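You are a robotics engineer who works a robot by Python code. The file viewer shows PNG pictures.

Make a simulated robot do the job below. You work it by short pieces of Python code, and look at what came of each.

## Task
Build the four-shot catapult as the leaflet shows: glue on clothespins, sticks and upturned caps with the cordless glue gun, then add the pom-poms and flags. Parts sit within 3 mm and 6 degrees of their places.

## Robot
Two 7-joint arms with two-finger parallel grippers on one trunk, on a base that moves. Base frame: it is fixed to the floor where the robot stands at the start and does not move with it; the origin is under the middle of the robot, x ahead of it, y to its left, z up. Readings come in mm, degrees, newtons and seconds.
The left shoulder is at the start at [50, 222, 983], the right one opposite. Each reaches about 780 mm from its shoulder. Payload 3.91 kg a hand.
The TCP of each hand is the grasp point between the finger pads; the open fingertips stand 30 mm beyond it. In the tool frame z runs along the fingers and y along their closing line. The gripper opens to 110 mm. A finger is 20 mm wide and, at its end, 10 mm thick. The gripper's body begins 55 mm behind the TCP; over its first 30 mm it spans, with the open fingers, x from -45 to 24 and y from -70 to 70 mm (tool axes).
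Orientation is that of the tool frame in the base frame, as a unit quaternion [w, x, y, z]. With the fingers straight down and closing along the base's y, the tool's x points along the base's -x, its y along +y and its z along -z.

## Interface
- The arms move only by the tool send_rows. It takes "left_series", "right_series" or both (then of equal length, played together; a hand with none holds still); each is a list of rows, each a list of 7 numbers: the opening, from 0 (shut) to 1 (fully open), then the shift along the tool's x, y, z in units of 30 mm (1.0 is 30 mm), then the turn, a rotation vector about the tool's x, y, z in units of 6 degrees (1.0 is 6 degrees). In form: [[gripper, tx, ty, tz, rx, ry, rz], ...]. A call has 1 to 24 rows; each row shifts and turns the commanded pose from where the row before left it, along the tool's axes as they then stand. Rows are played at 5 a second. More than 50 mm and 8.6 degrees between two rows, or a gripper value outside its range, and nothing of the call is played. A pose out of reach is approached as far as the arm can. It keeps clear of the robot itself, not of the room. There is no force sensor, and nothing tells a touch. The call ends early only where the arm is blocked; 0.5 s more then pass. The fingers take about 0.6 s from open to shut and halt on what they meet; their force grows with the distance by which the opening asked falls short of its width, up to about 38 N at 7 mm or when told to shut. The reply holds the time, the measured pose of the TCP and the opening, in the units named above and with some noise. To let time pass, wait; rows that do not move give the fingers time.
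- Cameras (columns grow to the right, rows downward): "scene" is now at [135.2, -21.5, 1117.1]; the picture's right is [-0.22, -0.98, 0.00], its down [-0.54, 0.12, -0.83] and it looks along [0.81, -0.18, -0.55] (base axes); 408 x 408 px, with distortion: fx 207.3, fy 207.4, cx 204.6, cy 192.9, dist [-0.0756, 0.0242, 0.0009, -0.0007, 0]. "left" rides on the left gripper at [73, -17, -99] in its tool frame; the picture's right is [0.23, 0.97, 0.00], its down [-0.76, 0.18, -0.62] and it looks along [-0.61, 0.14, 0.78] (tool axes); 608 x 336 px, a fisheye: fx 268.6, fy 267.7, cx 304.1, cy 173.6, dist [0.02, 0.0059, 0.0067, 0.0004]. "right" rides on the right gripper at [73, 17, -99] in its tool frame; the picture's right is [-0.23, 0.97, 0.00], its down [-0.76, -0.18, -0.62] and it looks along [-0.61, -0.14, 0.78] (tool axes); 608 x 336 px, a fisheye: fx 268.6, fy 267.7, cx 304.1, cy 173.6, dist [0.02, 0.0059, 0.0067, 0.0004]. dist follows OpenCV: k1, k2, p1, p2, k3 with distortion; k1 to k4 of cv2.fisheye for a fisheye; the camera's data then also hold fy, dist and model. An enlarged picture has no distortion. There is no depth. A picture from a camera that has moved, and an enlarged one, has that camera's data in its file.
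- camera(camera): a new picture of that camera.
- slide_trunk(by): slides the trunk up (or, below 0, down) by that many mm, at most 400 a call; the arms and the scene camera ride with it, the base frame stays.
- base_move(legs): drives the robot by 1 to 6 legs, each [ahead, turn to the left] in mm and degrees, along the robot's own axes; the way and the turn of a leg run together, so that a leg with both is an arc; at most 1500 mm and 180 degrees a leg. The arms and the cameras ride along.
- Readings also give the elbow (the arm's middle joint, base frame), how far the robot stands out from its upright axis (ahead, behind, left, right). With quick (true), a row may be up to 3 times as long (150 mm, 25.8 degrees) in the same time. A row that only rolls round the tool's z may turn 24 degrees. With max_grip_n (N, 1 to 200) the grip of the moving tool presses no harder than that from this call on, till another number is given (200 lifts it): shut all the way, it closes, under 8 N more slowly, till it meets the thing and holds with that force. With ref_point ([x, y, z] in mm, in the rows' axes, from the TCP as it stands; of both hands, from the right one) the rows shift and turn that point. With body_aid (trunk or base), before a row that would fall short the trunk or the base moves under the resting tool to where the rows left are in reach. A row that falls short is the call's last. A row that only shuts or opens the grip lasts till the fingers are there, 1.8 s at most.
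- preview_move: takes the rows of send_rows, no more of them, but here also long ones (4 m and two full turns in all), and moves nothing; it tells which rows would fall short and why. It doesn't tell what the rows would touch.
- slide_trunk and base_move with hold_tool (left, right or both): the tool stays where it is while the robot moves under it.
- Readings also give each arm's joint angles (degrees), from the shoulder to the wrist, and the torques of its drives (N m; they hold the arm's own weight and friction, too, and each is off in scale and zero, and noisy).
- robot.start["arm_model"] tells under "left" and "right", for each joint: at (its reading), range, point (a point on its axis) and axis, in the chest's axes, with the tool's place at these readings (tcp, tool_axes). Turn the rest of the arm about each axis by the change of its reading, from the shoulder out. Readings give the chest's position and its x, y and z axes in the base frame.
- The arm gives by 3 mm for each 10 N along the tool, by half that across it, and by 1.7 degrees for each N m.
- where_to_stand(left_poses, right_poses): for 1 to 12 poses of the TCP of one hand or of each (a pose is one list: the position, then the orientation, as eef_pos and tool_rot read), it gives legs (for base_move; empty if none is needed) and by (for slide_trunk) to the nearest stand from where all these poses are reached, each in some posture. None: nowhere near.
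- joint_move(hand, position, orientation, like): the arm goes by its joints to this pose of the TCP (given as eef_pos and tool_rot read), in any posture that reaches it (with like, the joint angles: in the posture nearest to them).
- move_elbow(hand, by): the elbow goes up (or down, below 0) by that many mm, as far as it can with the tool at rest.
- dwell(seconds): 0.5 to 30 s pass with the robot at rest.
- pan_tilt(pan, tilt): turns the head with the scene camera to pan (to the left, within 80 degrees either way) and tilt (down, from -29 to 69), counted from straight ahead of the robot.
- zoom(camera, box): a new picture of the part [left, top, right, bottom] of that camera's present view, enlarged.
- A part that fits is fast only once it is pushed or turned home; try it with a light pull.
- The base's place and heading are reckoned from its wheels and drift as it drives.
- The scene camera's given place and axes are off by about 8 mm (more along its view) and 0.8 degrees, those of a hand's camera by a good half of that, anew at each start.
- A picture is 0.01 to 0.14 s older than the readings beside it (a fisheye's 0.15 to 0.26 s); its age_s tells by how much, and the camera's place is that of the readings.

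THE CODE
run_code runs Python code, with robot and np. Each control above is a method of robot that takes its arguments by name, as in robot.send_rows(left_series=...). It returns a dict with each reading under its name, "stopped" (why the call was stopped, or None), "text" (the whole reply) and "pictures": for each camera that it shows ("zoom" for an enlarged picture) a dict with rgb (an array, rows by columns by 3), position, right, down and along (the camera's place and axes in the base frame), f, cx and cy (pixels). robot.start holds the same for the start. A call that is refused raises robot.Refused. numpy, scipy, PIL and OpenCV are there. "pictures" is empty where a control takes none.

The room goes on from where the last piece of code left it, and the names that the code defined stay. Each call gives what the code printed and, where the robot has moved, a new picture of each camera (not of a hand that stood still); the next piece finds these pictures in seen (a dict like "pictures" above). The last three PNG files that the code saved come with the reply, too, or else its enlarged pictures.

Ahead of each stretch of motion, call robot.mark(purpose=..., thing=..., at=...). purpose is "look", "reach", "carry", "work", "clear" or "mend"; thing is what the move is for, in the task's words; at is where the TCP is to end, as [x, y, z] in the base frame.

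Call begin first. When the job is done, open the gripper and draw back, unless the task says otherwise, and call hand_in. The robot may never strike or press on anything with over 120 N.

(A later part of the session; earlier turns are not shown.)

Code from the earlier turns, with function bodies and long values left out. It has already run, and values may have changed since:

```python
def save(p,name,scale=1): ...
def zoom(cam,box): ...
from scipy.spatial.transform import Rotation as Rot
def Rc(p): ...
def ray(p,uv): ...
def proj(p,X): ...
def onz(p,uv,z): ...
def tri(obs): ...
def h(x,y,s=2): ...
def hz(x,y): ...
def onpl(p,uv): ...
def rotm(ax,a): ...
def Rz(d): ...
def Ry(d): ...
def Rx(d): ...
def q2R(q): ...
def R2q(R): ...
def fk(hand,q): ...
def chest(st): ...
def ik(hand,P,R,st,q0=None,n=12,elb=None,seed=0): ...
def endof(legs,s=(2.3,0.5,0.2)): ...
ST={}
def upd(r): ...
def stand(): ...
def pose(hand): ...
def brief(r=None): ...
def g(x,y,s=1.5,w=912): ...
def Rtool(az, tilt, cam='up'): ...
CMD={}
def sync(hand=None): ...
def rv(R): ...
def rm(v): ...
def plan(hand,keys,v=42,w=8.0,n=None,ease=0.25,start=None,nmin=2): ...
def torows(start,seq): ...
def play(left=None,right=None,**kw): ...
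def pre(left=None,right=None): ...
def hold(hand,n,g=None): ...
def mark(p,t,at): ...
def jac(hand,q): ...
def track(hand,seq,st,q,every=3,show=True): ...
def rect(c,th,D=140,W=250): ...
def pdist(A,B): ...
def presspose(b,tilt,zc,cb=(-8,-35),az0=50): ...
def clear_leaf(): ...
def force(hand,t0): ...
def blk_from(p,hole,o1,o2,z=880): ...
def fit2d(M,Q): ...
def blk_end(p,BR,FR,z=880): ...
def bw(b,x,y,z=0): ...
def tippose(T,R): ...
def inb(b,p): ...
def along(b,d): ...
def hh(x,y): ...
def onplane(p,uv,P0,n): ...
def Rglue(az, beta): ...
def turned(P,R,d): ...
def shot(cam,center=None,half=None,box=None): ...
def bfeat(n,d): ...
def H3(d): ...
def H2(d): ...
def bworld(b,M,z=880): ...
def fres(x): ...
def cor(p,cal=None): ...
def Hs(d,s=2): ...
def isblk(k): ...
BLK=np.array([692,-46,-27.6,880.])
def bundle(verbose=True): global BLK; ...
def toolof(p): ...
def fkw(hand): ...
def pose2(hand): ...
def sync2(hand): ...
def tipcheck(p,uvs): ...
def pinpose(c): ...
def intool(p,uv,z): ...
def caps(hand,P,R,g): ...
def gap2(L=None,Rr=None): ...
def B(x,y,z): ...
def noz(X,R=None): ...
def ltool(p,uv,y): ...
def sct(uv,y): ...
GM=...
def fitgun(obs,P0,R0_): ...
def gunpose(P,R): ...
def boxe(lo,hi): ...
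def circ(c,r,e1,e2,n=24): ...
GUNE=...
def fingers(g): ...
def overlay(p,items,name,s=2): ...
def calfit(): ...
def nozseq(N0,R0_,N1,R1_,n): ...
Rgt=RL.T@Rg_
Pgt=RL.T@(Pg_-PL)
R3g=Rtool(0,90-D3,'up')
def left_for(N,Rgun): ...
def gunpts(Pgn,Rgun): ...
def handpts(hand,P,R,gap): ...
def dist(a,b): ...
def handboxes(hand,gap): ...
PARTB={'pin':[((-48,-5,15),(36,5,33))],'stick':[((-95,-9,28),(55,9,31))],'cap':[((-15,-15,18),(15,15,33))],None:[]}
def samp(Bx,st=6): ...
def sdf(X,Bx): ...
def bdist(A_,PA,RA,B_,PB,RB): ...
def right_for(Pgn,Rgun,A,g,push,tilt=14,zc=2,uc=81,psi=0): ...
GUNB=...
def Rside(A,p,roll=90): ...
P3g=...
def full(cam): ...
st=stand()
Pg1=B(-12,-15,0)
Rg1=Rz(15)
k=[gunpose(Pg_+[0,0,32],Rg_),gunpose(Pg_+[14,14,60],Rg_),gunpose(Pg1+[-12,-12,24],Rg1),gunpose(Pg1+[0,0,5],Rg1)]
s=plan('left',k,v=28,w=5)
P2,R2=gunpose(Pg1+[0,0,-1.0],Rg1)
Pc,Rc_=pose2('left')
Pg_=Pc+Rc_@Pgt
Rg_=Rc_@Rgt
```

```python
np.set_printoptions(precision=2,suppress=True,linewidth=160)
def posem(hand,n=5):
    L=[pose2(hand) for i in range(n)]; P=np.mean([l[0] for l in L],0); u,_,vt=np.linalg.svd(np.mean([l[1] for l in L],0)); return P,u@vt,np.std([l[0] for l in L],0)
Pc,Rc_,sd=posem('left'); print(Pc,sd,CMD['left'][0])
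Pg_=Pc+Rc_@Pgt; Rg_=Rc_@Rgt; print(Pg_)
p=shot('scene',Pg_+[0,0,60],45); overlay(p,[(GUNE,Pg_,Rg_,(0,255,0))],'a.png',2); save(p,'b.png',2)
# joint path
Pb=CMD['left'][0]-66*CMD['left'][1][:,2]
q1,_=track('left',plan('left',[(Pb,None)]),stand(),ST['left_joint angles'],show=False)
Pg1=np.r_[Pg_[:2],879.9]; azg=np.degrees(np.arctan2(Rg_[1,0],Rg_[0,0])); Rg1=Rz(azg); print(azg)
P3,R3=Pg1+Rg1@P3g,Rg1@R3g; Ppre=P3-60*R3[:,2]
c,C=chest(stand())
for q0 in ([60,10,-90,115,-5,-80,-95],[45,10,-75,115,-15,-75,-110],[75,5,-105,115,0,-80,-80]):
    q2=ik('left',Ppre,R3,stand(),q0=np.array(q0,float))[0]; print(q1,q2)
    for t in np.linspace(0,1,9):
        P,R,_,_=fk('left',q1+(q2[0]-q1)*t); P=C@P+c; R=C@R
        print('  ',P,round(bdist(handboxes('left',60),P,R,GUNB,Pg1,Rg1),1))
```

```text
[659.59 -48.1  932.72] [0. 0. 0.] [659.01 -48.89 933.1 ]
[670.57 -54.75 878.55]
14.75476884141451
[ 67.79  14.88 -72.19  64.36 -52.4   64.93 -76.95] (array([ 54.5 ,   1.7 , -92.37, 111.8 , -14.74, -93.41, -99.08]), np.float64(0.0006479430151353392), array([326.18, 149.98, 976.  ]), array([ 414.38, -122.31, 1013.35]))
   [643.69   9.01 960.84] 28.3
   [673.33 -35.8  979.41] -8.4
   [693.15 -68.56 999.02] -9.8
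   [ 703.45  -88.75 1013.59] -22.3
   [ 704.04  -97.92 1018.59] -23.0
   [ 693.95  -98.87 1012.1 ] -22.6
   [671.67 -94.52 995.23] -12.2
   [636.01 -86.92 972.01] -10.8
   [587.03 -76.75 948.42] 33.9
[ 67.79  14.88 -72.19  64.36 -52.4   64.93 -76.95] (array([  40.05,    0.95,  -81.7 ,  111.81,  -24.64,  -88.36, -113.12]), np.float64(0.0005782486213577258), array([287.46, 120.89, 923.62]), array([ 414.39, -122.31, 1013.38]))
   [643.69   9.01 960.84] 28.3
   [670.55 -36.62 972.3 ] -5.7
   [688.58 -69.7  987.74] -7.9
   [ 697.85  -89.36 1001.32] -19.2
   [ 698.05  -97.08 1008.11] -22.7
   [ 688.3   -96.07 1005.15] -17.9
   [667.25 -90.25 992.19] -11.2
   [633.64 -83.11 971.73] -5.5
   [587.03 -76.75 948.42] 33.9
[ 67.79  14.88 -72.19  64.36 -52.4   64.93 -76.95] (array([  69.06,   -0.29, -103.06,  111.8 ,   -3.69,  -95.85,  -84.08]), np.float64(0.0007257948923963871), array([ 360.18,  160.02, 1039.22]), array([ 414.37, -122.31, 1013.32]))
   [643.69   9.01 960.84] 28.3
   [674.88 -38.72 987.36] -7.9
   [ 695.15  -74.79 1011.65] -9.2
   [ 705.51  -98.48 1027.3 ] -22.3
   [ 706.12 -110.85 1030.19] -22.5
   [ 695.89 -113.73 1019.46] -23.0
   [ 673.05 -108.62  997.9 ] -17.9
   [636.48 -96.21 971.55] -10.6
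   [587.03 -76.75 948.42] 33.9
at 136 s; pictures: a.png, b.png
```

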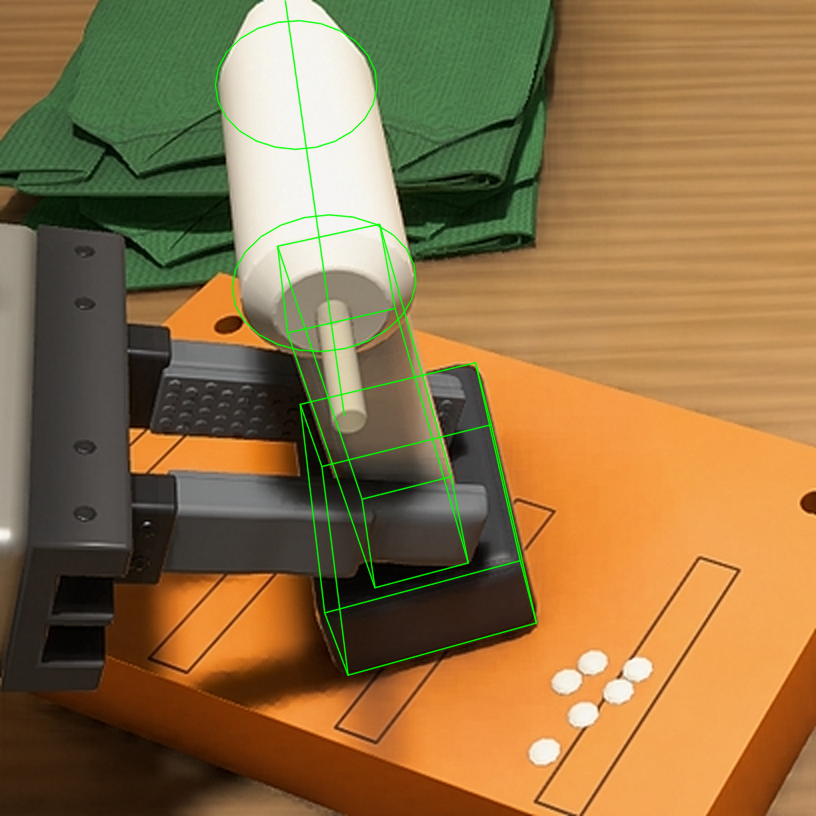

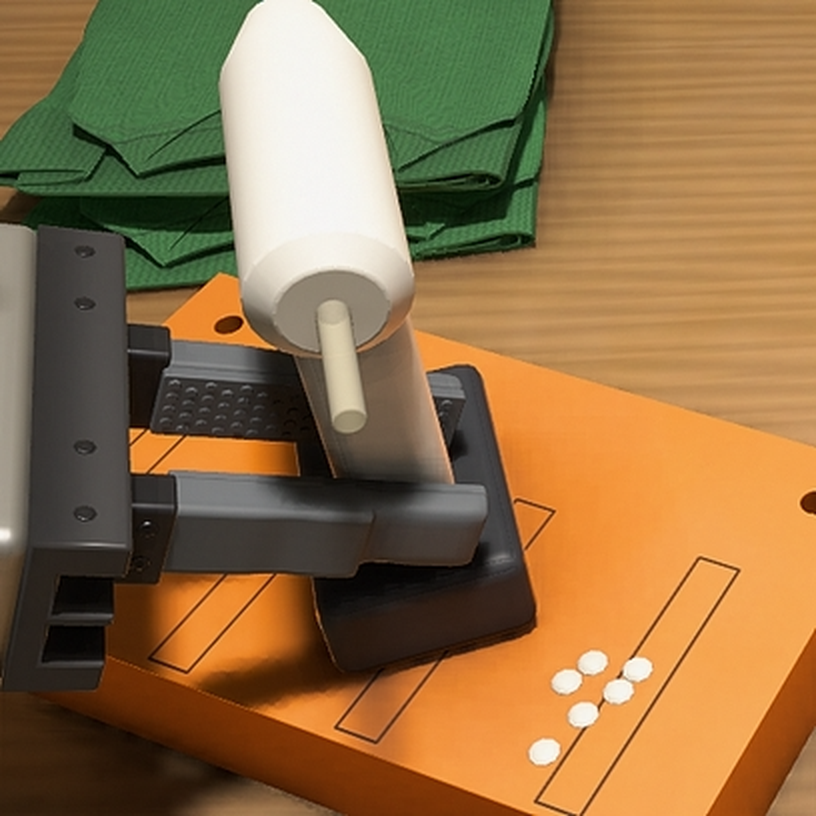

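```python
HB=samp(handboxes('left',62),8)
def clr(P,R): return sdf((HB@R.T+P-Pg1)@Rg1,GUNB)
def jpath(hand,qa,qb,n=11):
    c,C=chest(stand()); out=[]
    for t in np.linspace(0,1,n):
        P,R,_,_=fk(hand,qa+(qb-qa)*t); out.append((C@P+c,C@R))
    return out
res=[]
for S,azS in [((-70,75,85),-60),((-90,70,80),-55),((-110,60,75),-50),((-110,80,80),-55),((-130,60,75),-45)]:
    PS=Pg1+Rg1@np.array(S,float); RS=Rg1@Rtool(azS-15,68,'up')
    s=plan('left',[(Pb,None,.56),(PS,RS)])
    qa,wst=track('left',s,stand(),ST['left_joint angles'],show=False)
    for E,azE in [((-86,0,68),0),((-105,5,72),-10),((-115,15,72),-25),((-125,10,75),-20)]:
        PE=Pg1+Rg1@np.array(E,float); RE=Rg1@Rtool(azE,70,'up')
        o=ik('left',PE,RE,stand(),q0=np.array([55,15,-85,118,-15,-70,-95.]))[0]
        jp=jpath('left',qa,o[0]); cl=min(clr(*x) for x in jp); L=sum(np.linalg.norm(a[0]-b[0]) for a,b in zip(jp,jp[1:]))
        print(S,azS,np.round(qa),E,azE,np.round(o[0]),round(o[1],1),'clr',round(cl,1),'L',round(L),'zmin',round(min(x[0][2] for x in jp)))
```

```text
(-70, 75, 85) -60 [ 63.  33. -76.  98. -62.  38. -56.] (-86, 0, 68) 0 [  49.    2.  -88.  112.  -19.  -92. -105.] 0.0 clr -11.9 L 226 zmin 948
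(-70, 75, 85) -60 [ 63.  33. -76.  98. -62.  38. -56.] (-105, 5, 72) -10 [  52.    9.  -91.  120.  -14.  -85. -105.] 0.0 clr -12.5 L 215 zmin 952
(-70, 75, 85) -60 [ 63.  33. -76.  98. -62.  38. -56.] (-115, 15, 72) -25 [  59.   20.  -94.  126.   -8.  -66. -106.] 0.0 clr -12.3 L 192 zmin 952
(-70, 75, 85) -60 [ 63.  33. -76.  98. -62.  38. -56.] (-125, 10, 75) -20 [  56.   16.  -93.  127.  -11.  -75. -106.] 0.0 clr -12.0 L 206 zmin 955
(-90, 70, 80) -55 [ 65.  37. -82. 106. -70.  28. -45.] (-86, 0, 68) 0 [  49.    2.  -88.  112.  -19.  -92. -105.] 0.0 clr -11.9 L 227 zmin 948
(-90, 70, 80) -55 [ 65.  37. -82. 106. -70.  28. -45.] (-105, 5, 72) -10 [  52.    9.  -91.  120.  -14.  -85. -105.] 0.0 clr -11.9 L 213 zmin 952
(-90, 70, 80) -55 [ 65.  37. -82. 106. -70.  28. -45.] (-115, 15, 72) -25 [  59.   20.  -94.  126.   -8.  -66. -106.] 0.0 clr -6.9 L 185 zmin 952
(-90, 70, 80) -55 [ 65.  37. -82. 106. -70.  28. -45.] (-125, 10, 75) -20 [  56.   16.  -93.  127.  -11.  -75. -106.] 0.0 clr -5.7 L 199 zmin 955
(-110, 60, 75) -50 [ 71.  39. -92. 114. -90.  16. -21.] (-86, 0, 68) 0 [  49.    2.  -88.  112.  -19.  -92. -105.] 0.0 clr -4.8 L 256 zmin 948
(-110, 60, 75) -50 [ 71.  39. -92. 114. -90.  16. -21.] (-105, 5, 72) -10 [  52.    9.  -91.  120.  -14.  -85. -105.] 0.0 clr -4.9 L 238 zmin 952
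(-110, 60, 75) -50 [ 71.  39. -92. 114. -90.  16. -21.] (-115, 15, 72) -25 [  59.   20.  -94.  126.   -8.  -66. -106.] 0.0 clr -2.5 L 201 zmin 952
(-110, 60, 75) -50 [ 71.  39. -92. 114. -90.  16. -21.] (-125, 10, 75) -20 [  56.   16.  -93.  127.  -11.  -75. -106.] 0.0 clr -3.1 L 217 zmin 955
(-110, 80, 80) -55 [ 64.  41. -82. 111. -71.  27. -44.] (-86, 0, 68) 0 [  49.    2.  -88.  112.  -19.  -92. -105.] 0.0 clr -9.7 L 234 zmin 948
(-110, 80, 80) -55 [ 64.  41. -82. 111. -71.  27. -44.] (-105, 5, 72) -10 [  52.    9.  -91.  120.  -14.  -85. -105.] 0.0 clr -6.3 L 218 zmin 952
(-110, 80, 80) -55 [ 64.  41. -82. 111. -71.  27. -44.] (-115, 15, 72) -25 [  59.   20.  -94.  126.   -8.  -66. -106.] 0.0 clr -1.4 L 190 zmin 952
(-110, 80, 80) -55 [ 64.  41. -82. 111. -71.  27. -44.] (-125, 10, 75) -20 [  56.   16.  -93.  127.  -11.  -75. -106.] 0.0 clr -0.9 L 202 zmin 955
(-130, 60, 75) -45 [  62.   41.  -86.  121. -121.   21.    6.] (-86, 0, 68) 0 [  49.    2.  -88.  112.  -19.  -92. -105.] 0.0 clr 2.2 L 339 zmin 948
(-130, 60, 75) -45 [  62.   41.  -86.  121. -121.   21.    6.] (-105, 5, 72) -10 [  52.    9.  -91.  120.  -14.  -85. -105.] 0.0 clr 2.7 L 322 zmin 952
(-130, 60, 75) -45 [  62.   41.  -86.  121. -121.   21.    6.] (-115, 15, 72) -25 [  59.   20.  -94.  126.   -8.  -66. -106.] 0.0 clr 11.4 L 277 zmin 952
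(-130, 60, 75) -45 [  62.   41.  -86.  121. -121.   21.    6.] (-125, 10, 75) -20 [  56.   16.  -93.  127.  -11.  -75. -106.] 0.0 clr 9.8 L 299 zmin 955
at 136 s; pictures: none, as the robot has not moved
```

```python
res=[]
for S,azS,tl in [((-140,85,85),-55,65),((-150,70,85),-50,65),((-160,80,90),-52,65),((-150,70,100),-50,60),((-140,70,80),-55,72),((-150,60,75),-50,76)]:
    PS=Pg1+Rg1@np.array(S,float); RS=Rg1@Rtool(azS-15,tl,'up')
    s=plan('left',[(Pb,None,.56),(PS,RS)])
    qa,wst=track('left',s,stand(),ST['left_joint angles'],show=False)
    for E,azE in [((-130,35,78),-38),((-140,30,80),-32),((-140,45,80),-45)]:
        PE=Pg1+Rg1@np.array(E,float); RE=Rg1@Rtool(azE,70,'up')
        o=ik('left',PE,RE,stand(),q0=np.array([60,30,-90,130,-10,-50,-100.]))[0]
        jp=jpath('left',qa,o[0]); cl=min(clr(*x) for x in jp); L=sum(np.linalg.norm(a[0]-b[0]) for a,b in zip(jp,jp[1:]))
        print(S,azS,np.round(qa),E,azE,np.round(o[0]),round(o[1],1),'clr',round(cl,1),'L',round(L),'zmin',round(min(x[0][2] for x in jp)))
```

```text
(-140, 85, 85) -55 [ 68.  45. -86. 119. -79.  26. -34.] (-130, 35, 78) -38 [  66.   31.  -97.  130.   -2.  -47. -108.] 0.0 clr 17.0 L 173 zmin 958
(-140, 85, 85) -55 [ 68.  45. -86. 119. -79.  26. -34.] (-140, 30, 80) -32 [  62.   28.  -95.  132.   -5.  -59. -107.] 0.0 clr 15.0 L 192 zmin 960
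(-140, 85, 85) -55 [ 68.  45. -86. 119. -79.  26. -34.] (-140, 45, 80) -45 [  71.   36. -100.  130.    1.  -36. -109.] 0.0 clr 27.1 L 148 zmin 960
(-150, 70, 85) -50 [  71.   44.  -92.  124. -104.   20.   -6.] (-130, 35, 78) -38 [  66.   31.  -97.  130.   -2.  -47. -108.] 0.0 clr 17.8 L 201 zmin 958
(-150, 70, 85) -50 [  71.   44.  -92.  124. -104.   20.   -6.] (-140, 30, 80) -32 [  62.   28.  -95.  132.   -5.  -59. -107.] 0.0 clr 19.2 L 229 zmin 960
(-150, 70, 85) -50 [  71.   44.  -92.  124. -104.   20.   -6.] (-140, 45, 80) -45 [  71.   36. -100.  130.    1.  -36. -109.] 0.0 clr 28.5 L 168 zmin 960
(-160, 80, 90) -52 [ 71.  47. -91. 125. -94.  21. -17.] (-130, 35, 78) -38 [  66.   31.  -97.  130.   -2.  -47. -108.] 0.0 clr 22.0 L 192 zmin 958
(-160, 80, 90) -52 [ 71.  47. -91. 125. -94.  21. -17.] (-140, 30, 80) -32 [  62.   28.  -95.  132.   -5.  -59. -107.] 0.0 clr 21.0 L 215 zmin 960
(-160, 80, 90) -52 [ 71.  47. -91. 125. -94.  21. -17.] (-140, 45, 80) -45 [  71.   36. -100.  130.    1.  -36. -109.] 0.0 clr 32.3 L 162 zmin 960
(-150, 70, 100) -50 [  77.   43.  -92.  125. -104.   27.   -0.] (-130, 35, 78) -38 [  66.   31.  -97.  130.   -2.  -47. -108.] 0.0 clr 15.5 L 224 zmin 958
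(-150, 70, 100) -50 [  77.   43.  -92.  125. -104.   27.   -0.] (-140, 30, 80) -32 [  62.   28.  -95.  132.   -5.  -59. -107.] 0.0 clr 18.4 L 252 zmin 960
(-150, 70, 100) -50 [  77.   43.  -92.  125. -104.   27.   -0.] (-140, 45, 80) -45 [  71.   36. -100.  130.    1.  -36. -109.] 0.0 clr 25.9 L 190 zmin 960
(-140, 70, 80) -55 [ 60.  43. -83. 117. -73.  22. -45.] (-130, 35, 78) -38 [  66.   31.  -97.  130.   -2.  -47. -108.] 0.0 clr 17.2 L 148 zmin 958
(-140, 70, 80) -55 [ 60.  43. -83. 117. -73.  22. -45.] (-140, 30, 80) -32 [  62.   28.  -95.  132.   -5.  -59. -107.] 0.0 clr 13.2 L 165 zmin 960
(-140, 70, 80) -55 [ 60.  43. -83. 117. -73.  22. -45.] (-140, 45, 80) -45 [  71.   36. -100.  130.    1.  -36. -109.] 0.0 clr 25.4 L 126 zmin 960
(-150, 60, 75) -50 [ 65.  44. -94. 121. -87.   6. -30.] (-130, 35, 78) -38 [  66.   31.  -97.  130.   -2.  -47. -108.] 0.0 clr 24.6 L 135 zmin 955
(-150, 60, 75) -50 [ 65.  44. -94. 121. -87.   6. -30.] (-140, 30, 80) -32 [  62.   28.  -95.  132.   -5.  -59. -107.] 0.0 clr 21.2 L 156 zmin 955
(-150, 60, 75) -50 [ 65.  44. -94. 121. -87.   6. -30.] (-140, 45, 80) -45 [  71.   36. -100.  130.    1.  -36. -109.] 0.0 clr 32.5 L 108 zmin 955
at 136 s; pictures: none, as the robot has not moved
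```

```python
PS=Pg1+Rg1@np.array((-150,72,80.)); RS=Rg1@Rtool(-70,72,'up')
PE=Pg1+Rg1@np.array((-142,45,80.)); RE=Rg1@Rtool(-45,70,'up')
P2,R2=CMD['left']
s=[(P2+[0,0,.7],R2,.5),(P2+[0,0,1.2],R2,.5)]+plan('left',[(P2-35*R2[:,2]+[0,0,3],R2,.5),(Pb+[-8,3,4],None,.5),(PS,RS,.5)],start=(P2+[0,0,1.2],R2,.5),v=36)
print([round(clr(x[0],x[1])) for x in s])
mark('mend','glue gun',PE)
r=play(left=s)
qa=np.array(ST['left_joint angles'])
o=ik('left',PE,RE,stand(),q0=np.array([66,36,-96,130,-2,-36,-108.]))[0]
jp=jpath('left',qa,o[0]); print(np.round(o[0]),[round(clr(*x)) for x in jp])
```

```text
[6, 7, 12, 14, 30, 37, 44, 56, 74, 76]
left t 138.7 at [507.8 -22.7 959. ] err [ 0.62  0.63 -0.9 ] rot err [ 0.4 -0.5 -0.2] gap 54.7 q [60.8, 44.4, -83.8, 118.2, -73.1, 20.6, -45.2] elb [174.6, 297.8, 1039.5]
[  69.   37.  -99.  131.    1.  -36. -110.] [74, 53, 39, 33, 30, 29, 29, 30, 36, 49, 68]
at 139 s; pictures: scene, left
```

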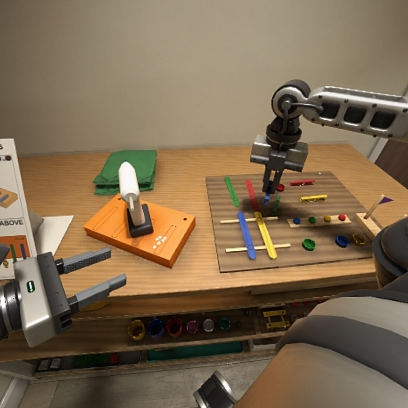

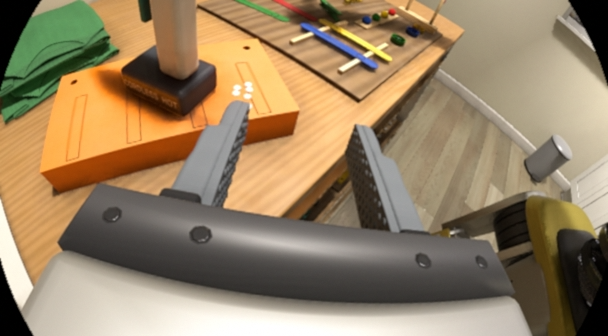

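```python
def R2q(R):
    x,y,z,w=Rot.from_matrix(R).as_quat(); return [float(w),float(x),float(y),float(z)]
try:
    r=upd(robot.joint_move(hand='left',position=PE.tolist(),orientation=R2q(RE),like=[float(x) for x in o[0]]))
    print(r['text'][:600]); CMD['left']=pose2('left'); print(CMD['left'][0],PE)
except robot.Refused as e: print('refused',e)
brief()
p=shot('scene',Pg_+[0,0,60],45); overlay(p,[(GUNE,Pg1,Rg1,(0,255,0))],'a.png',2)
p2=shot('left',Pg_+[0,0,30],70); overlay(p2,[(GUNE,Pg1,Rg1,(0,255,0))],'b.png',2)
```

```text
time: 140.9
left_eef_pos: [522.0, -47.4, 960.3]
left_tool_rot: [0.15, 0.79, -0.215, 0.555]
left_finger_gap: 54.7
left_joint angles: [70.0, 36.3, -99.2, 129.9, 1.4, -35.5, -109.9]
left_joint torques: [6.49, -1.32, 6.12, 1.74, -0.61, 0.38, -0.12]
left_elbow: [226.4, 289.5, 1059.8]
right_eef_pos: [697.7, -377.8, 974.5]
right_tool_rot: [-0.001, 0.973, -0.232, 0.001]
right_finger_gap: 9.3
right_joint angles: [55.5, 94.9, -54.5, 114.9, -87.1, 89.8, 80.3]
right_joint torques: [3.72, 7.47, 7.27, -0.06, -0.15, -0.07, 0.08]
right_elbow: [507.9, -596.3, 1164.9]
trunk travel left (down, up): [-392.0, 91.0
[519.72 -45.64 960.82] [521.79 -47.4  959.9 ]
t 140.9 stopped None base [193.2, -185.0, 32.5] chest [189.8, -184.8, 1149.6]
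left [522.  -47.4 960.3] z [0.812, -0.475, -0.34] x [0.292, -0.173, 0.941] gap 54.7 q [70.0, 36.3, -99.2, 129.9, 1.4, -35.5, -109.9] elbow [226.4, 289.5, 1059.8]
right [ 697.7 -377.8  974.5] z [0.002, 0.001, -1.0] x [0.892, -0.451, 0.001] gap 9.3 q [55.5, 94.9, -54.5, 114.9, -87.1, 89.8, 80.3] elbow [507.9, -596.3, 1164.9]
at 141 s; pictures: scene, left, a.png, b.png
```

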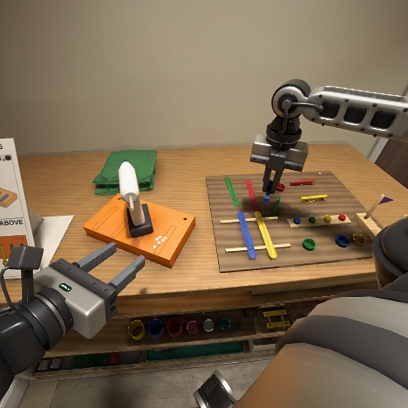

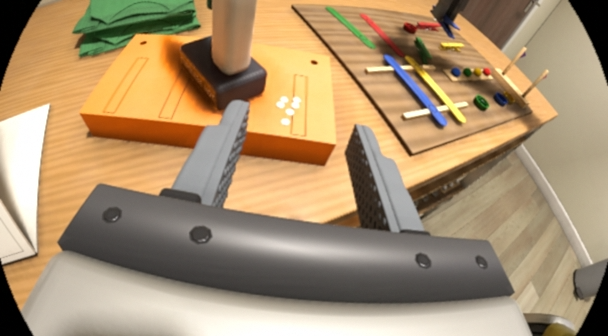

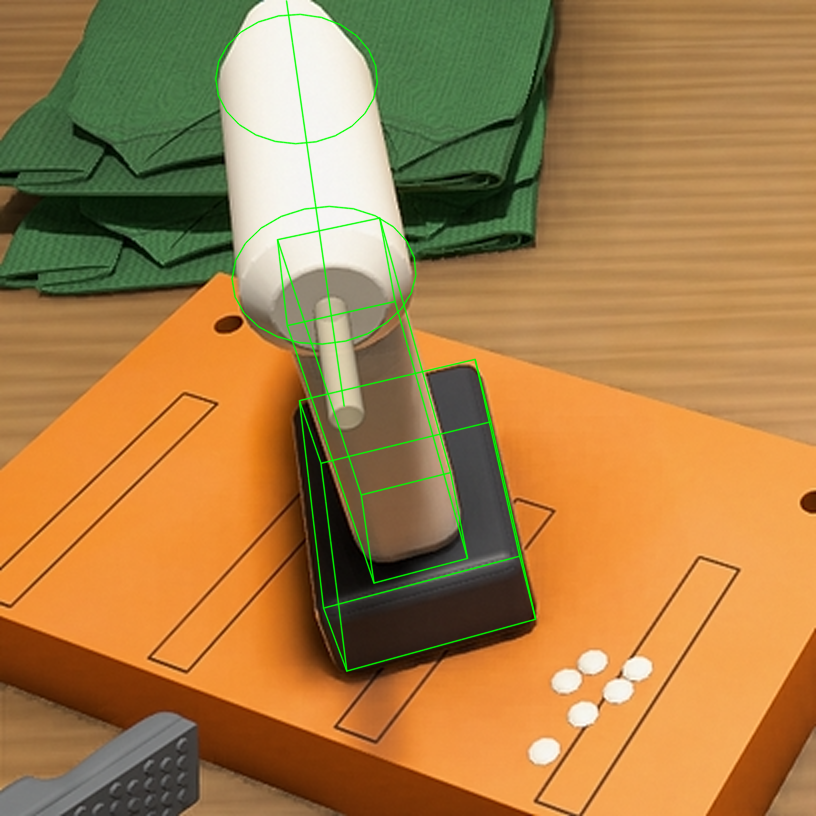

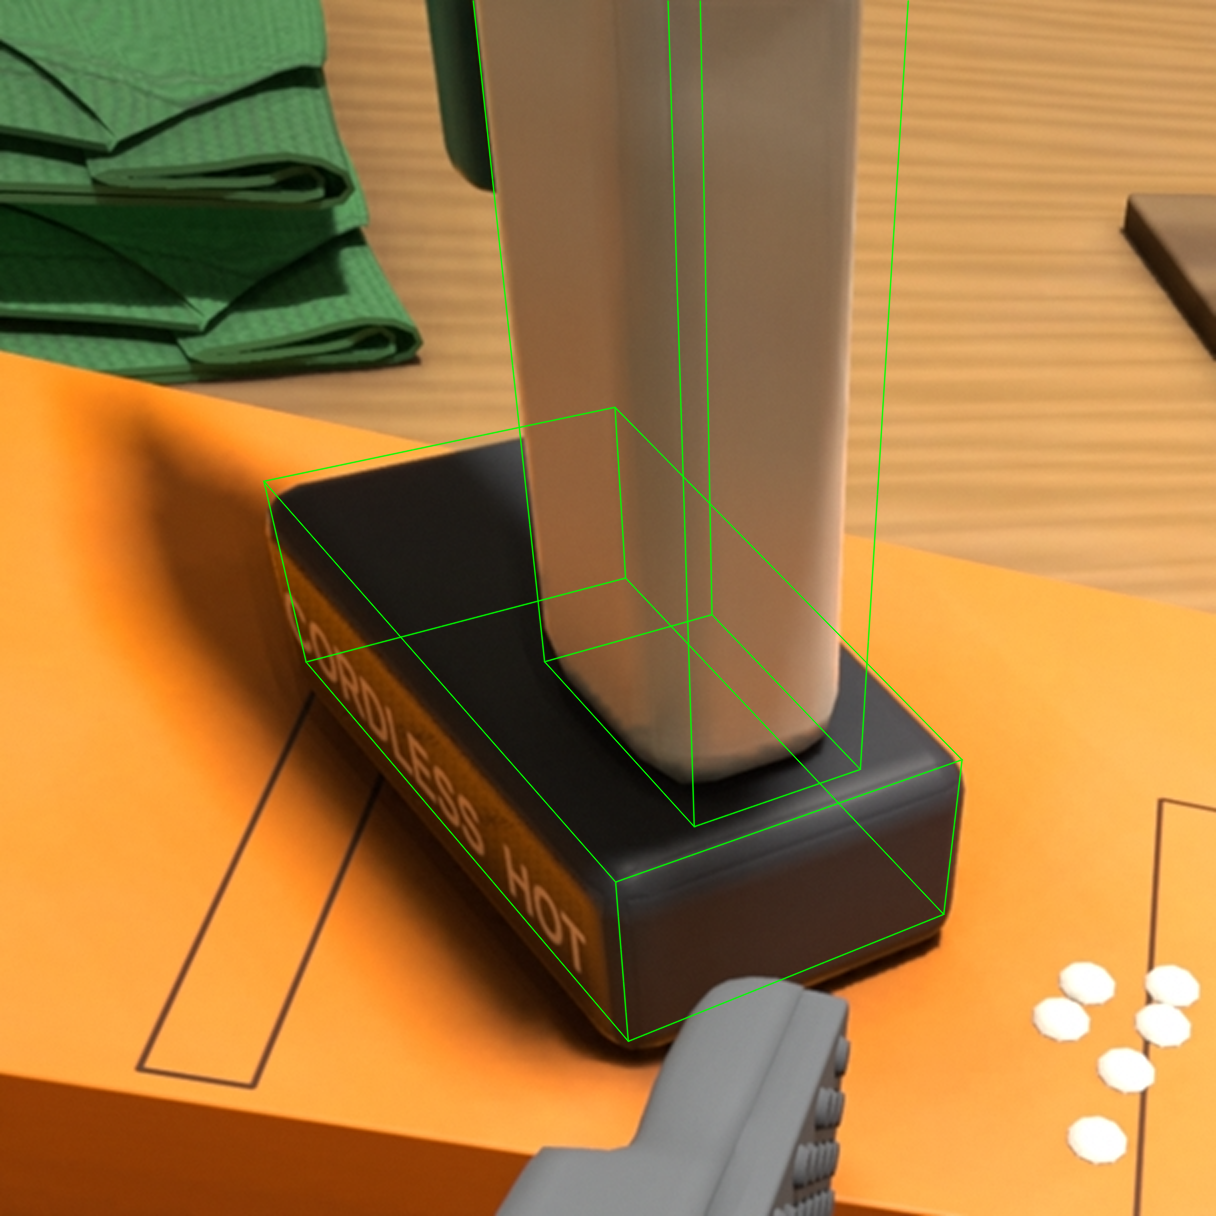

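```python
CMD['left']=(PE,RE)
Pg1[2]=879.2; P3g=np.array([-28,0,48.5]); P3,R3=Pg1+Rg1@P3g,Rg1@R3g
s=plan('left',[(Pg1+Rg1@np.array([-100,6,72]),Rg1@Rtool(-10,70,'up'),.46),(P3-45*R3[:,2],R3,.44),(P3-12*R3[:,2],R3,.42)],v=30,w=7)
print([round(clr(x[0],x[1])) for x in s]); pre(left=s)
mark('reach','glue gun',P3)
r=play(left=s)
Pc,Rc_=pose2('left'); print((Pc-Pg1)@Rg1)
p=shot('scene',Pg_+[0,0,60],45); overlay(p,[(GUNE,Pg1,Rg1,(0,255,0)),(fingers(46),Pc,Rc_,(255,0,0))],'a.png',2)
p2=shot('left',Pg_+[0,0,30],80); overlay(p2,[(GUNE,Pg1,Rg1,(0,255,0))],'b.png',1)
```

```text
[67, 65, 63, 60, 49, 38, 22, 12, 9]
left 9 rows: every row is in reach
left t 143.3 at [631.2 -64.3 933.8] err [-1.38  0.45  2.  ] rot err [-0.1  0.   0.2] gap 45.7 q [55.9, 0.4, -90.6, 100.7, -12.8, -83.7, -98.0] elb [326.6, 145.0, 979.4]
[-38.38   1.69  54.03]
at 143 s; pictures: scene, left, a.png, b.png
```

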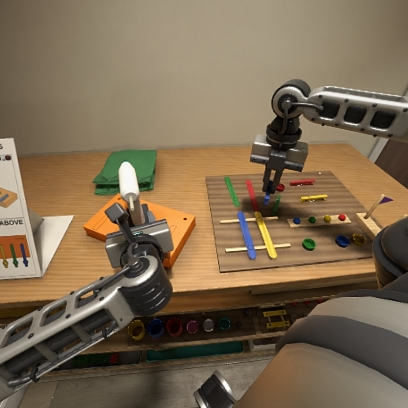

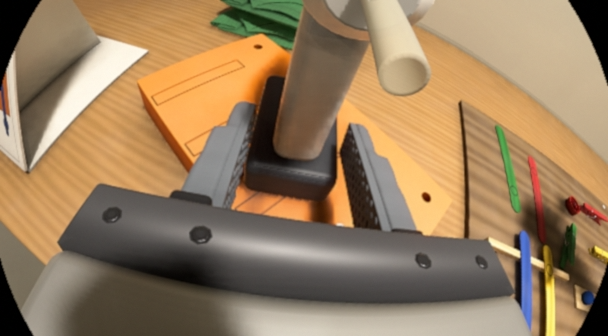

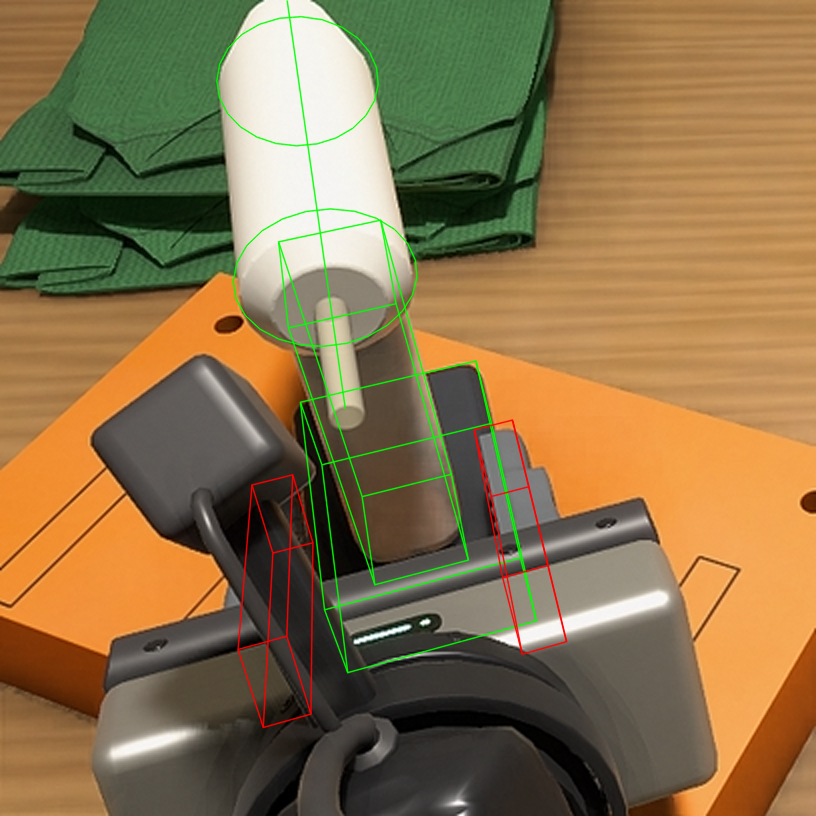

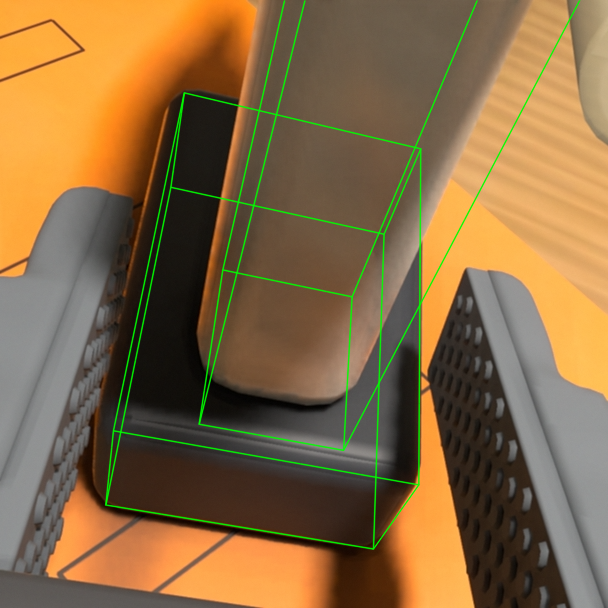

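```python
s=plan('left',[(P3+[0,0,-.5],R3,.33)],n=3)
s+=[(s[-1][0],s[-1][1],0.0)]
r=play(left=s,max_grip_n=200)
Pc,Rc_=pose2('left'); print((Pc-Pg1)@Rg1)
p=shot('scene',Pg_+[0,0,60],45); overlay(p,[(GUNE,Pg1,Rg1,(0,255,0)),(fingers(24),Pc,Rc_,(255,0,0))],'a.png',2)
p2=shot('left',Pg_+[0,0,30],80); overlay(p2,[(GUNE,Pg1,Rg1,(0,255,0))],'b.png',1)
LREF=full('left')
```

```text
left t 144.7 at [643.6 -60.6 927. ] err [ 0.11  1.28 -0.2 ] rot err [0.  0.1 0.3] gap 26.6 q [56.1, -0.2, -90.3, 97.7, -12.6, -81.3, -97.6] elb [328.8, 142.1, 982.1]
[-26.94   2.27  49.07]
at 145 s; pictures: scene, left, a.png, b.png
```

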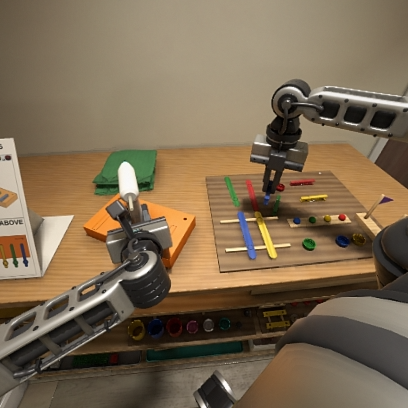

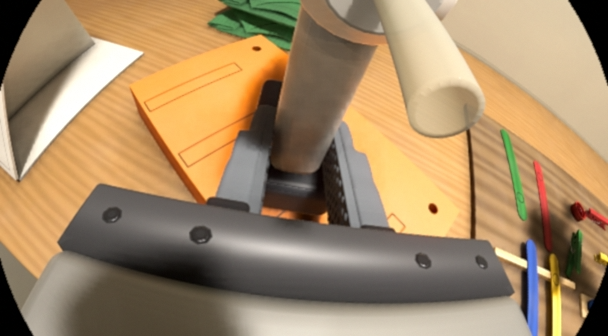

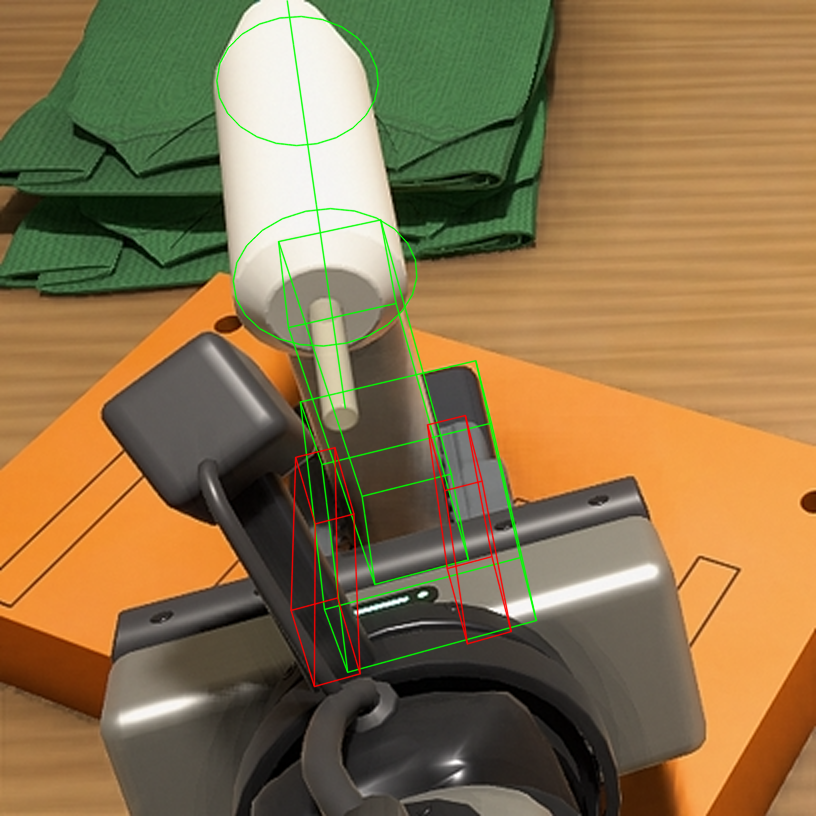

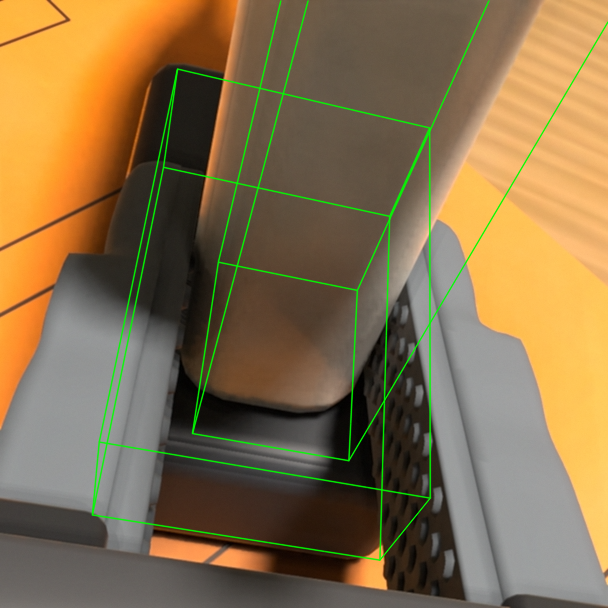

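```python
P3g=np.array([-27.3,0,48.8]); Rgt=R3g.T; Pgt=-R3g.T@P3g
A=-35; RG=Rside(A,45,90)
N=B(-4,-90,25); PL,RL,Pgn=left_for(N,RG); PR,RR=right_for(Pgn,RG,A,9.3,9,tilt=30,zc=-5,uc=81)
print(PL,PR,Pgn)
sL=plan('left',[(CMD['left'][0]+[-10,-5,50],None,0),(PL+[0,0,60],RG@R3g,0),(PL,RL,0)])
PR0,_=right_for(Pgn,RG,A,9.3,-25,tilt=30,zc=-5,uc=81)
sR=plan('right',[(PR0+[30,-20,40],RR,0),(PR0,RR,0),(PR,RR,0)],n=len(sL))
print(len(sL),len(sR))
track('left',sL,stand(),ST['left_joint angles']); track('right',sR,stand(),ST['right_joint angles'])
r=robot.preview_move(left_series=torows(CMD['left'],sL),right_series=torows(CMD['right'],sR)); print(r['text'])
```

```text
[ 520.2  -145.25  994.18] [ 565.88 -152.76  956.35] [ 508.03 -196.29  974.87]
16 16
[626.12 -71.14 987.88] [  59   -1  -82  108   -3  -90 -103] 0.0 [343.94 146.76 997.32]
[ 589.53  -95.19 1021.28] [ 60  -2 -70 115  20 -97 -97] 0.0 [ 351.69  141.8  1005.6 ]
[ 550.9  -122.64 1042.6 ] [ 63  -1 -63 118  43 -96 -82] 0.0 [ 356.54  152.4  1023.39]
[ 524.44 -142.08 1052.87] [ 63   3 -59 118  62 -86 -71] 0.0 [ 344.99  171.33 1021.79]
[ 520.2  -145.25 1009.79] [ 56   8 -62 117  67 -74 -73] 0.0 [313.35 185.17 989.3 ]
[ 520.2  -145.25  994.18] [ 54   9 -64 116  66 -72 -74] 0.0 [306.83 187.66 983.93]
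[ 686.47 -322.28  974.93] [ 57  86 -53 115 -84  95  90] 0.0 [ 546.47 -573.8  1138.59]
[ 662.04 -257.03  974.45] [ 62  76 -56 113 -79  95 101] 0.0 [ 577.89 -540.82 1117.11]
[ 633.88 -208.22  973.35] [ 64  70 -61 113 -72  90 108] 0.0 [ 594.06 -518.78 1108.38]
[ 602.36 -176.61  954.47] [ 64  68 -65 116 -71  83 112] 0.0 [ 600.03 -507.8  1099.65]
[ 569.58 -155.39  948.87] [ 65  65 -68 121 -74  79 119] 0.0 [ 607.05 -495.2  1095.49]
[ 565.88 -152.76  956.35] [ 66  65 -68 121 -73  79 121] 0.0 [ 608.94 -492.97 1098.26]
every row is in reach
at 145 s; pictures: scene
```

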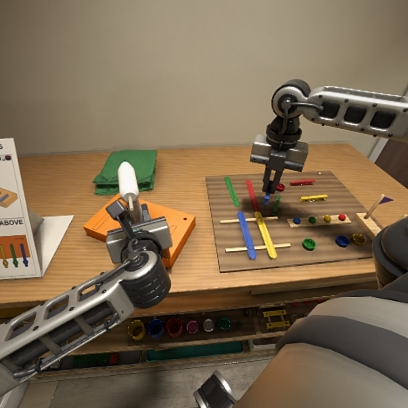

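```python
GUNB[1]=((-26,-14,26),(7,14,116))
TRIG=[((17,-5,73),(27,5,117))]
SG=samp(GUNB,7); SL=samp(handboxes('left',27),9); SLf=samp(handboxes('left',27)[:4],5)
BUILT=[]
def ENV(): return [((-70,-125,-38),(70,125,0)),((-400,-900,-80),(600,900,-37.5))]+BUILT
def envd(X): return sdf((X-B(0,0,0))@Rz(BLK[2]),ENV())
def gunof(P,R): return P+R@Pgt,R@Rgt
_SR={}
def check(sL,sR,part,gap,show=True):
    n=max(len(sL),len(sR)); sL=list(sL)+[sL[-1]]*(n-len(sL)); sR=list(sR)+[sR[-1]]*(n-len(sR)); out=[]
    key=(part,round(gap))
    if key not in _SR: _SR[key]=(samp(handboxes('right',gap)[:4],4),samp(handboxes('right',gap)[4:],9),samp(PARTB[part],4) if part else None)
    F,Bd,Pt=_SR[key]
    for l,r_ in zip(sL,sR):
        Pg,Rg=gunof(l[0],l[1]); Xf=F@r_[1].T+r_[0]; Xb=Bd@r_[1].T+r_[0]; Xp=Pt@r_[1].T+r_[0] if part else Xf
        LB=handboxes('left',27)
        d=[envd(SG@Rg.T+Pg),envd(Xf),envd(Xp),sdf((Xf-Pg)@Rg,GUNB),sdf((Xf-Pg)@Rg,TRIG),sdf((Xp-Pg)@Rg,GUNB+TRIG),sdf((Xb-Pg)@Rg,GUNB),sdf((np.vstack([Xf,Xp])-l[0])@l[1],LB),sdf((Xb-l[0])@l[1],LB)]
        out.append(d)
    out=np.array(out)
    if show:
        for nm,c_ in zip(['gun-env','fing-env','part-env','fing-gun','fing-trig','part-gun','body-gun','fing-Lhand','body-Lhand'],out.T): print('%-11s'%nm,' '.join('%3d'%min(99,round(x)) for x in c_))
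    return out
N=B(-44,-90,25); PL,RL,Pgn=left_for(N,RG)
PR0,RR=right_for(Pgn,RG,A,9.3,-22,tilt=30,zc=-5,uc=81)
PR1,RR=right_for(Pgn,RG,A,9.3,9,tilt=30,zc=-5,uc=81)
sL=plan('left',[(CMD['left'][0]+[-8,-4,35],None,0),(PL+[10,10,35],RL@rm(0.15*rv(RL.T@CMD['left'][1])),0),(PL,RL,0)])
sR=plan('right',[(PR0+[45,-45,22],None,0),(PR0,RR,0)],n=len(sL)+2)
check(sL,sR+plan('right',[(PR1,RR)],start=sR[-1],n=4),'pin',9.3);
```

```text
gun-env      13  34  38  42  45  48  52  55  62  75  84  62  34  23  23  23  23  23  23  23
fing-env     99  99  99  97  92  80  70  62  55  49  44  38  33  30  29  29  33  43  53  58
part-env     99  98  96  94  92  86  75  67  60  52  44  37  31  27  26  25  26  30  36  40
fing-gun     99  99  99  99  99  93  62  36  25  23  21  16  19  23  23  22  22  22  13   8
fing-trig    99  99  99  99  99  99  99  95  76  63  52  43  31  23  21  21  17   6  -3  -3
part-gun     99  99  99  99  99  87  62  41  25  12  12  15  19  13  15  15  12   9   6   5
body-gun     99  99  99  99  97  69  47  36  19  17  14  16  29  29  26  25  25  25  25  25
fing-Lhand   99  99  99  99  99  99  84  68  59  57  58  49  30  23  21  21  18  14  10   8
body-Lhand   99  99  99  98  76  61  50  37  23  20  21  18  23  24  23  23  21  19  19  19
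at 145 s; pictures: none, as the robot has not moved
```

```python
PR0,RR=right_for(Pgn,RG,A,9.3,-30,tilt=30,zc=-7,uc=81)
sL=plan('left',[(CMD['left'][0]+[-8,-4,35],None,0),(PL+[10,10,30],RL@rm(0.15*rv(RL.T@CMD['left'][1])),0),(PL,RL,0)])
sR=hold('right',5)+plan('right',[(PR0+[50,-50,18],None,0),(PR0,RR,0)],n=len(sL)-2)
check(sL,sR,'pin',9.3)
mark('carry','glue gun',PL)
r=play(left=sL,right=sR)
Pc,Rc_=pose2('left'); Pgc,Rgc=gunof(Pc,Rc_); Prc,Rrc=pose2('right')
p=shot('scene',Pgc+Rgc@[30,0,90],55); overlay(p,[(GUNE,Pgc,Rgc,(0,255,0)),(fingers(9.3),Prc,Rrc,(255,0,0))],'a.png',2)
p2=full('right'); overlay(p2,[(GUNE,Pgc,Rgc,(0,255,0))],'b.png',2)
```

```text
gun-env      13  34  37  40  43  45  48  51  57  71  79  58  33  23  23  23  23
fing-env     99  99  99  99  99  99  97  91  85  68  54  44  35  28  23  21  21
part-env     99  99  99  99  99  98  94  88  82  75  61  50  39  31  26  24  24
fing-gun     99  99  99  99  99  99  99  99  99  83  64  51  36  28  25  23  22
fing-trig    99  99  99  99  99  99  99  99  99  99  96  76  60  44  34  30  29
part-gun     99  99  99  99  99  99  99  99  84  57  51  40  28  20  18  19  20
body-gun     99  99  99  99  99  99  99  99  91  58  37  30  34  34  29  24  23
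fing-Lhand   99  99  99  99  99  99  99  99  99  99  95  82  60  43  34  29  27
body-Lhand   99  99  99  99  99  99  99  99  99  80  57  45  36  31  25  23  22
left t 148.4 at [ 485.  -128.4  993.2] err [ 0.43 -1.33 -0.98] rot err [ 0.  -0.2  0. ] gap 26.7 q [34.5, 2.5, -47.5, 124.1, 56.3, -92.3, -83.4] elb [261.4, 123.9, 909.1]
right t 148.4 at [ 550.3 -152.   925.6] err [-1.72 -2.17 -1.44] rot err [ 0.  -0.2 -0.1] gap 9.3 q [49.2, 61.5, -55.0, 123.0, -81.4, 81.8, 122.1] elb [594.5, -491.4, 1057.6]
at 148 s; pictures: scene, right, left, a.png, b.png
```

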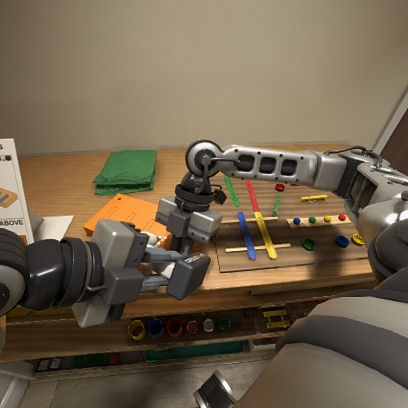

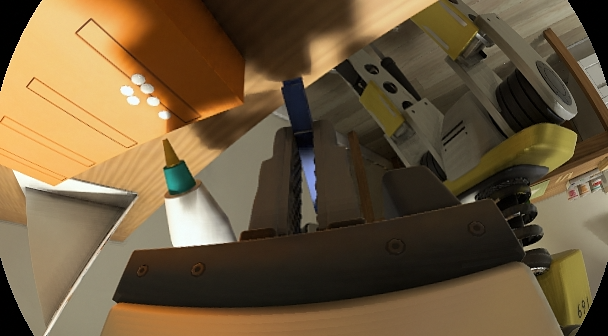

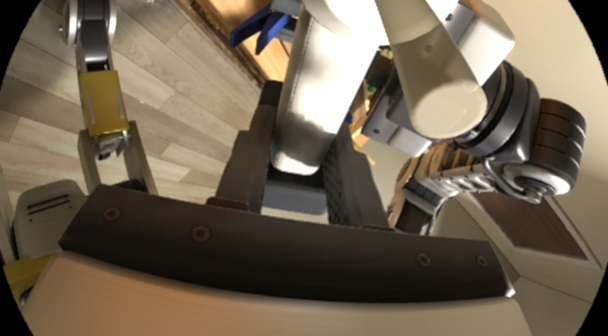

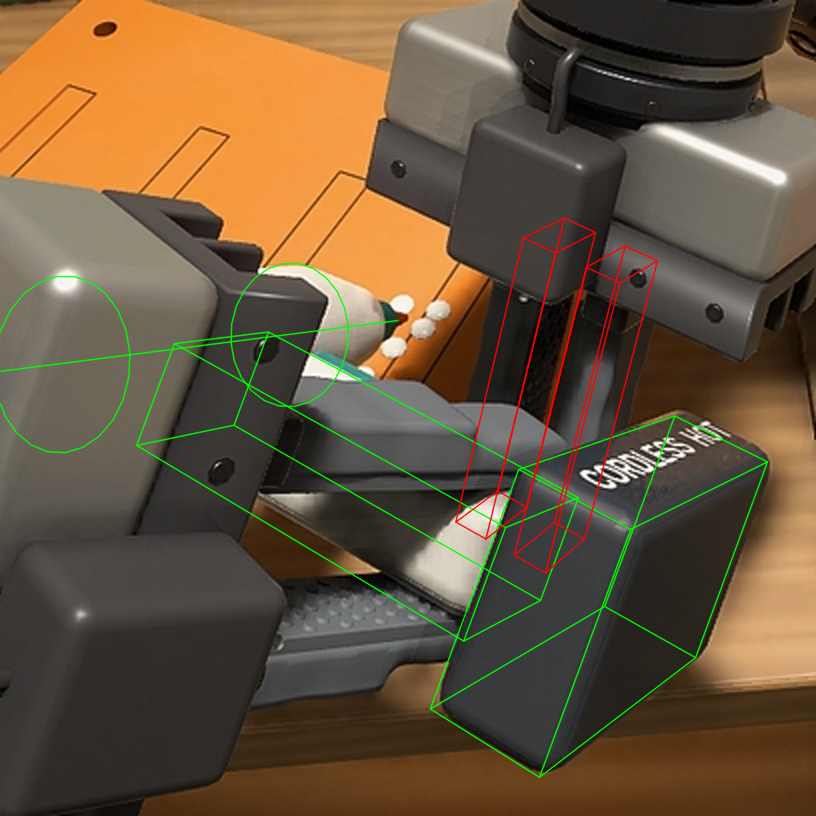

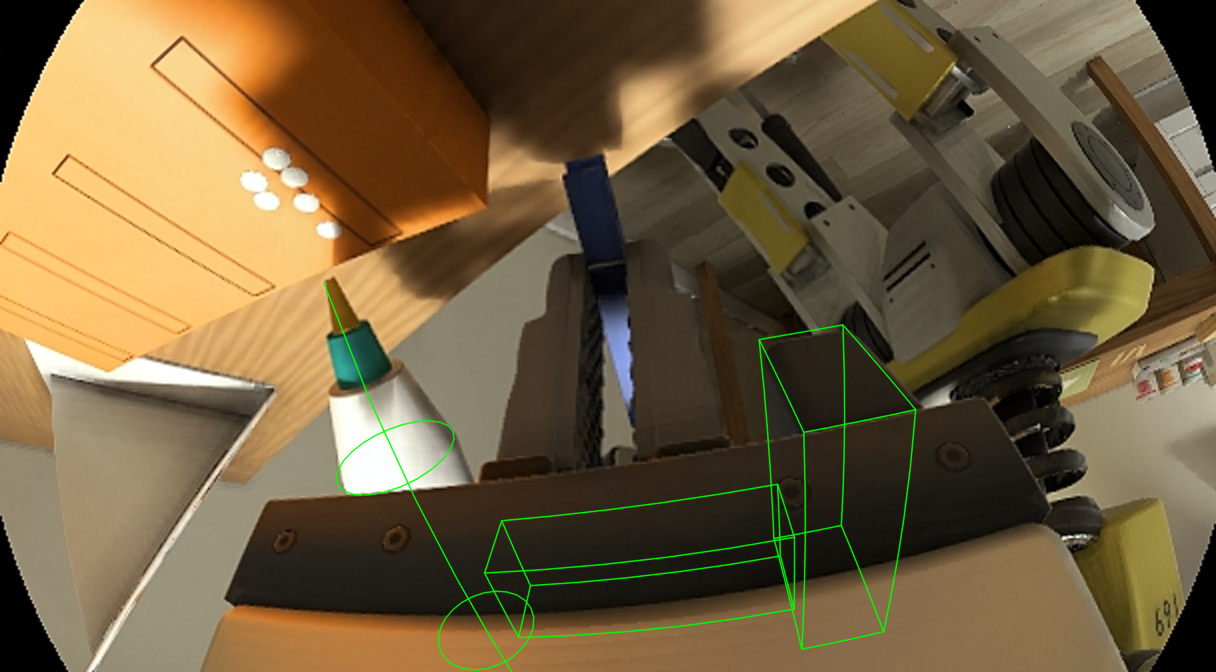

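```python
def rect(x0,x1,y0,y1,z=0):
    c=[np.array(v,float) for v in ((x0,y0,z),(x1,y0,z),(x1,y1,z),(x0,y1,z))]; return list(zip(c,c[1:]+c[:1]))
OUTL=sum([rect(-66.7,18.8,y-6.25,y+6.25) for y in (-90,-30,30,90)],[])+rect(-69.75,69.75,-125,125)+circ((50,105,0),4.5,(1,0,0),(0,1,0))+circ((50,-105,0),4.5,(1,0,0),(0,1,0))
def blk(col=(0,0,255)): return (OUTL,B(0,0,0),Rz(BLK[2]),col)
def toB(X): return (np.array(X)-B(0,0,0))@Rz(BLK[2])
Nw=Pgc+Rgc@GM['noz']; print('nozzle model',toB(Nw))
pa=shot('right',box=(60,0,240,180)); overlay(pa,[(GUNE,Pgc,Rgc,(0,255,0)),blk()],'a.png',2); print(pa['rgb'].shape)
pb=shot('scene',Nw,28); overlay(pb,[blk()],'b.png',2); print(proj(cor(pb),Nw)*2)
pc=shot('left',box=(200,0,330,100)); save(pc,'c.png',1)
```

```text
nozzle model [-44.56 -89.66  24.23]
(608, 608, 3)
[360.15 420.81]
at 148 s; pictures: a.png, b.png, c.png
```

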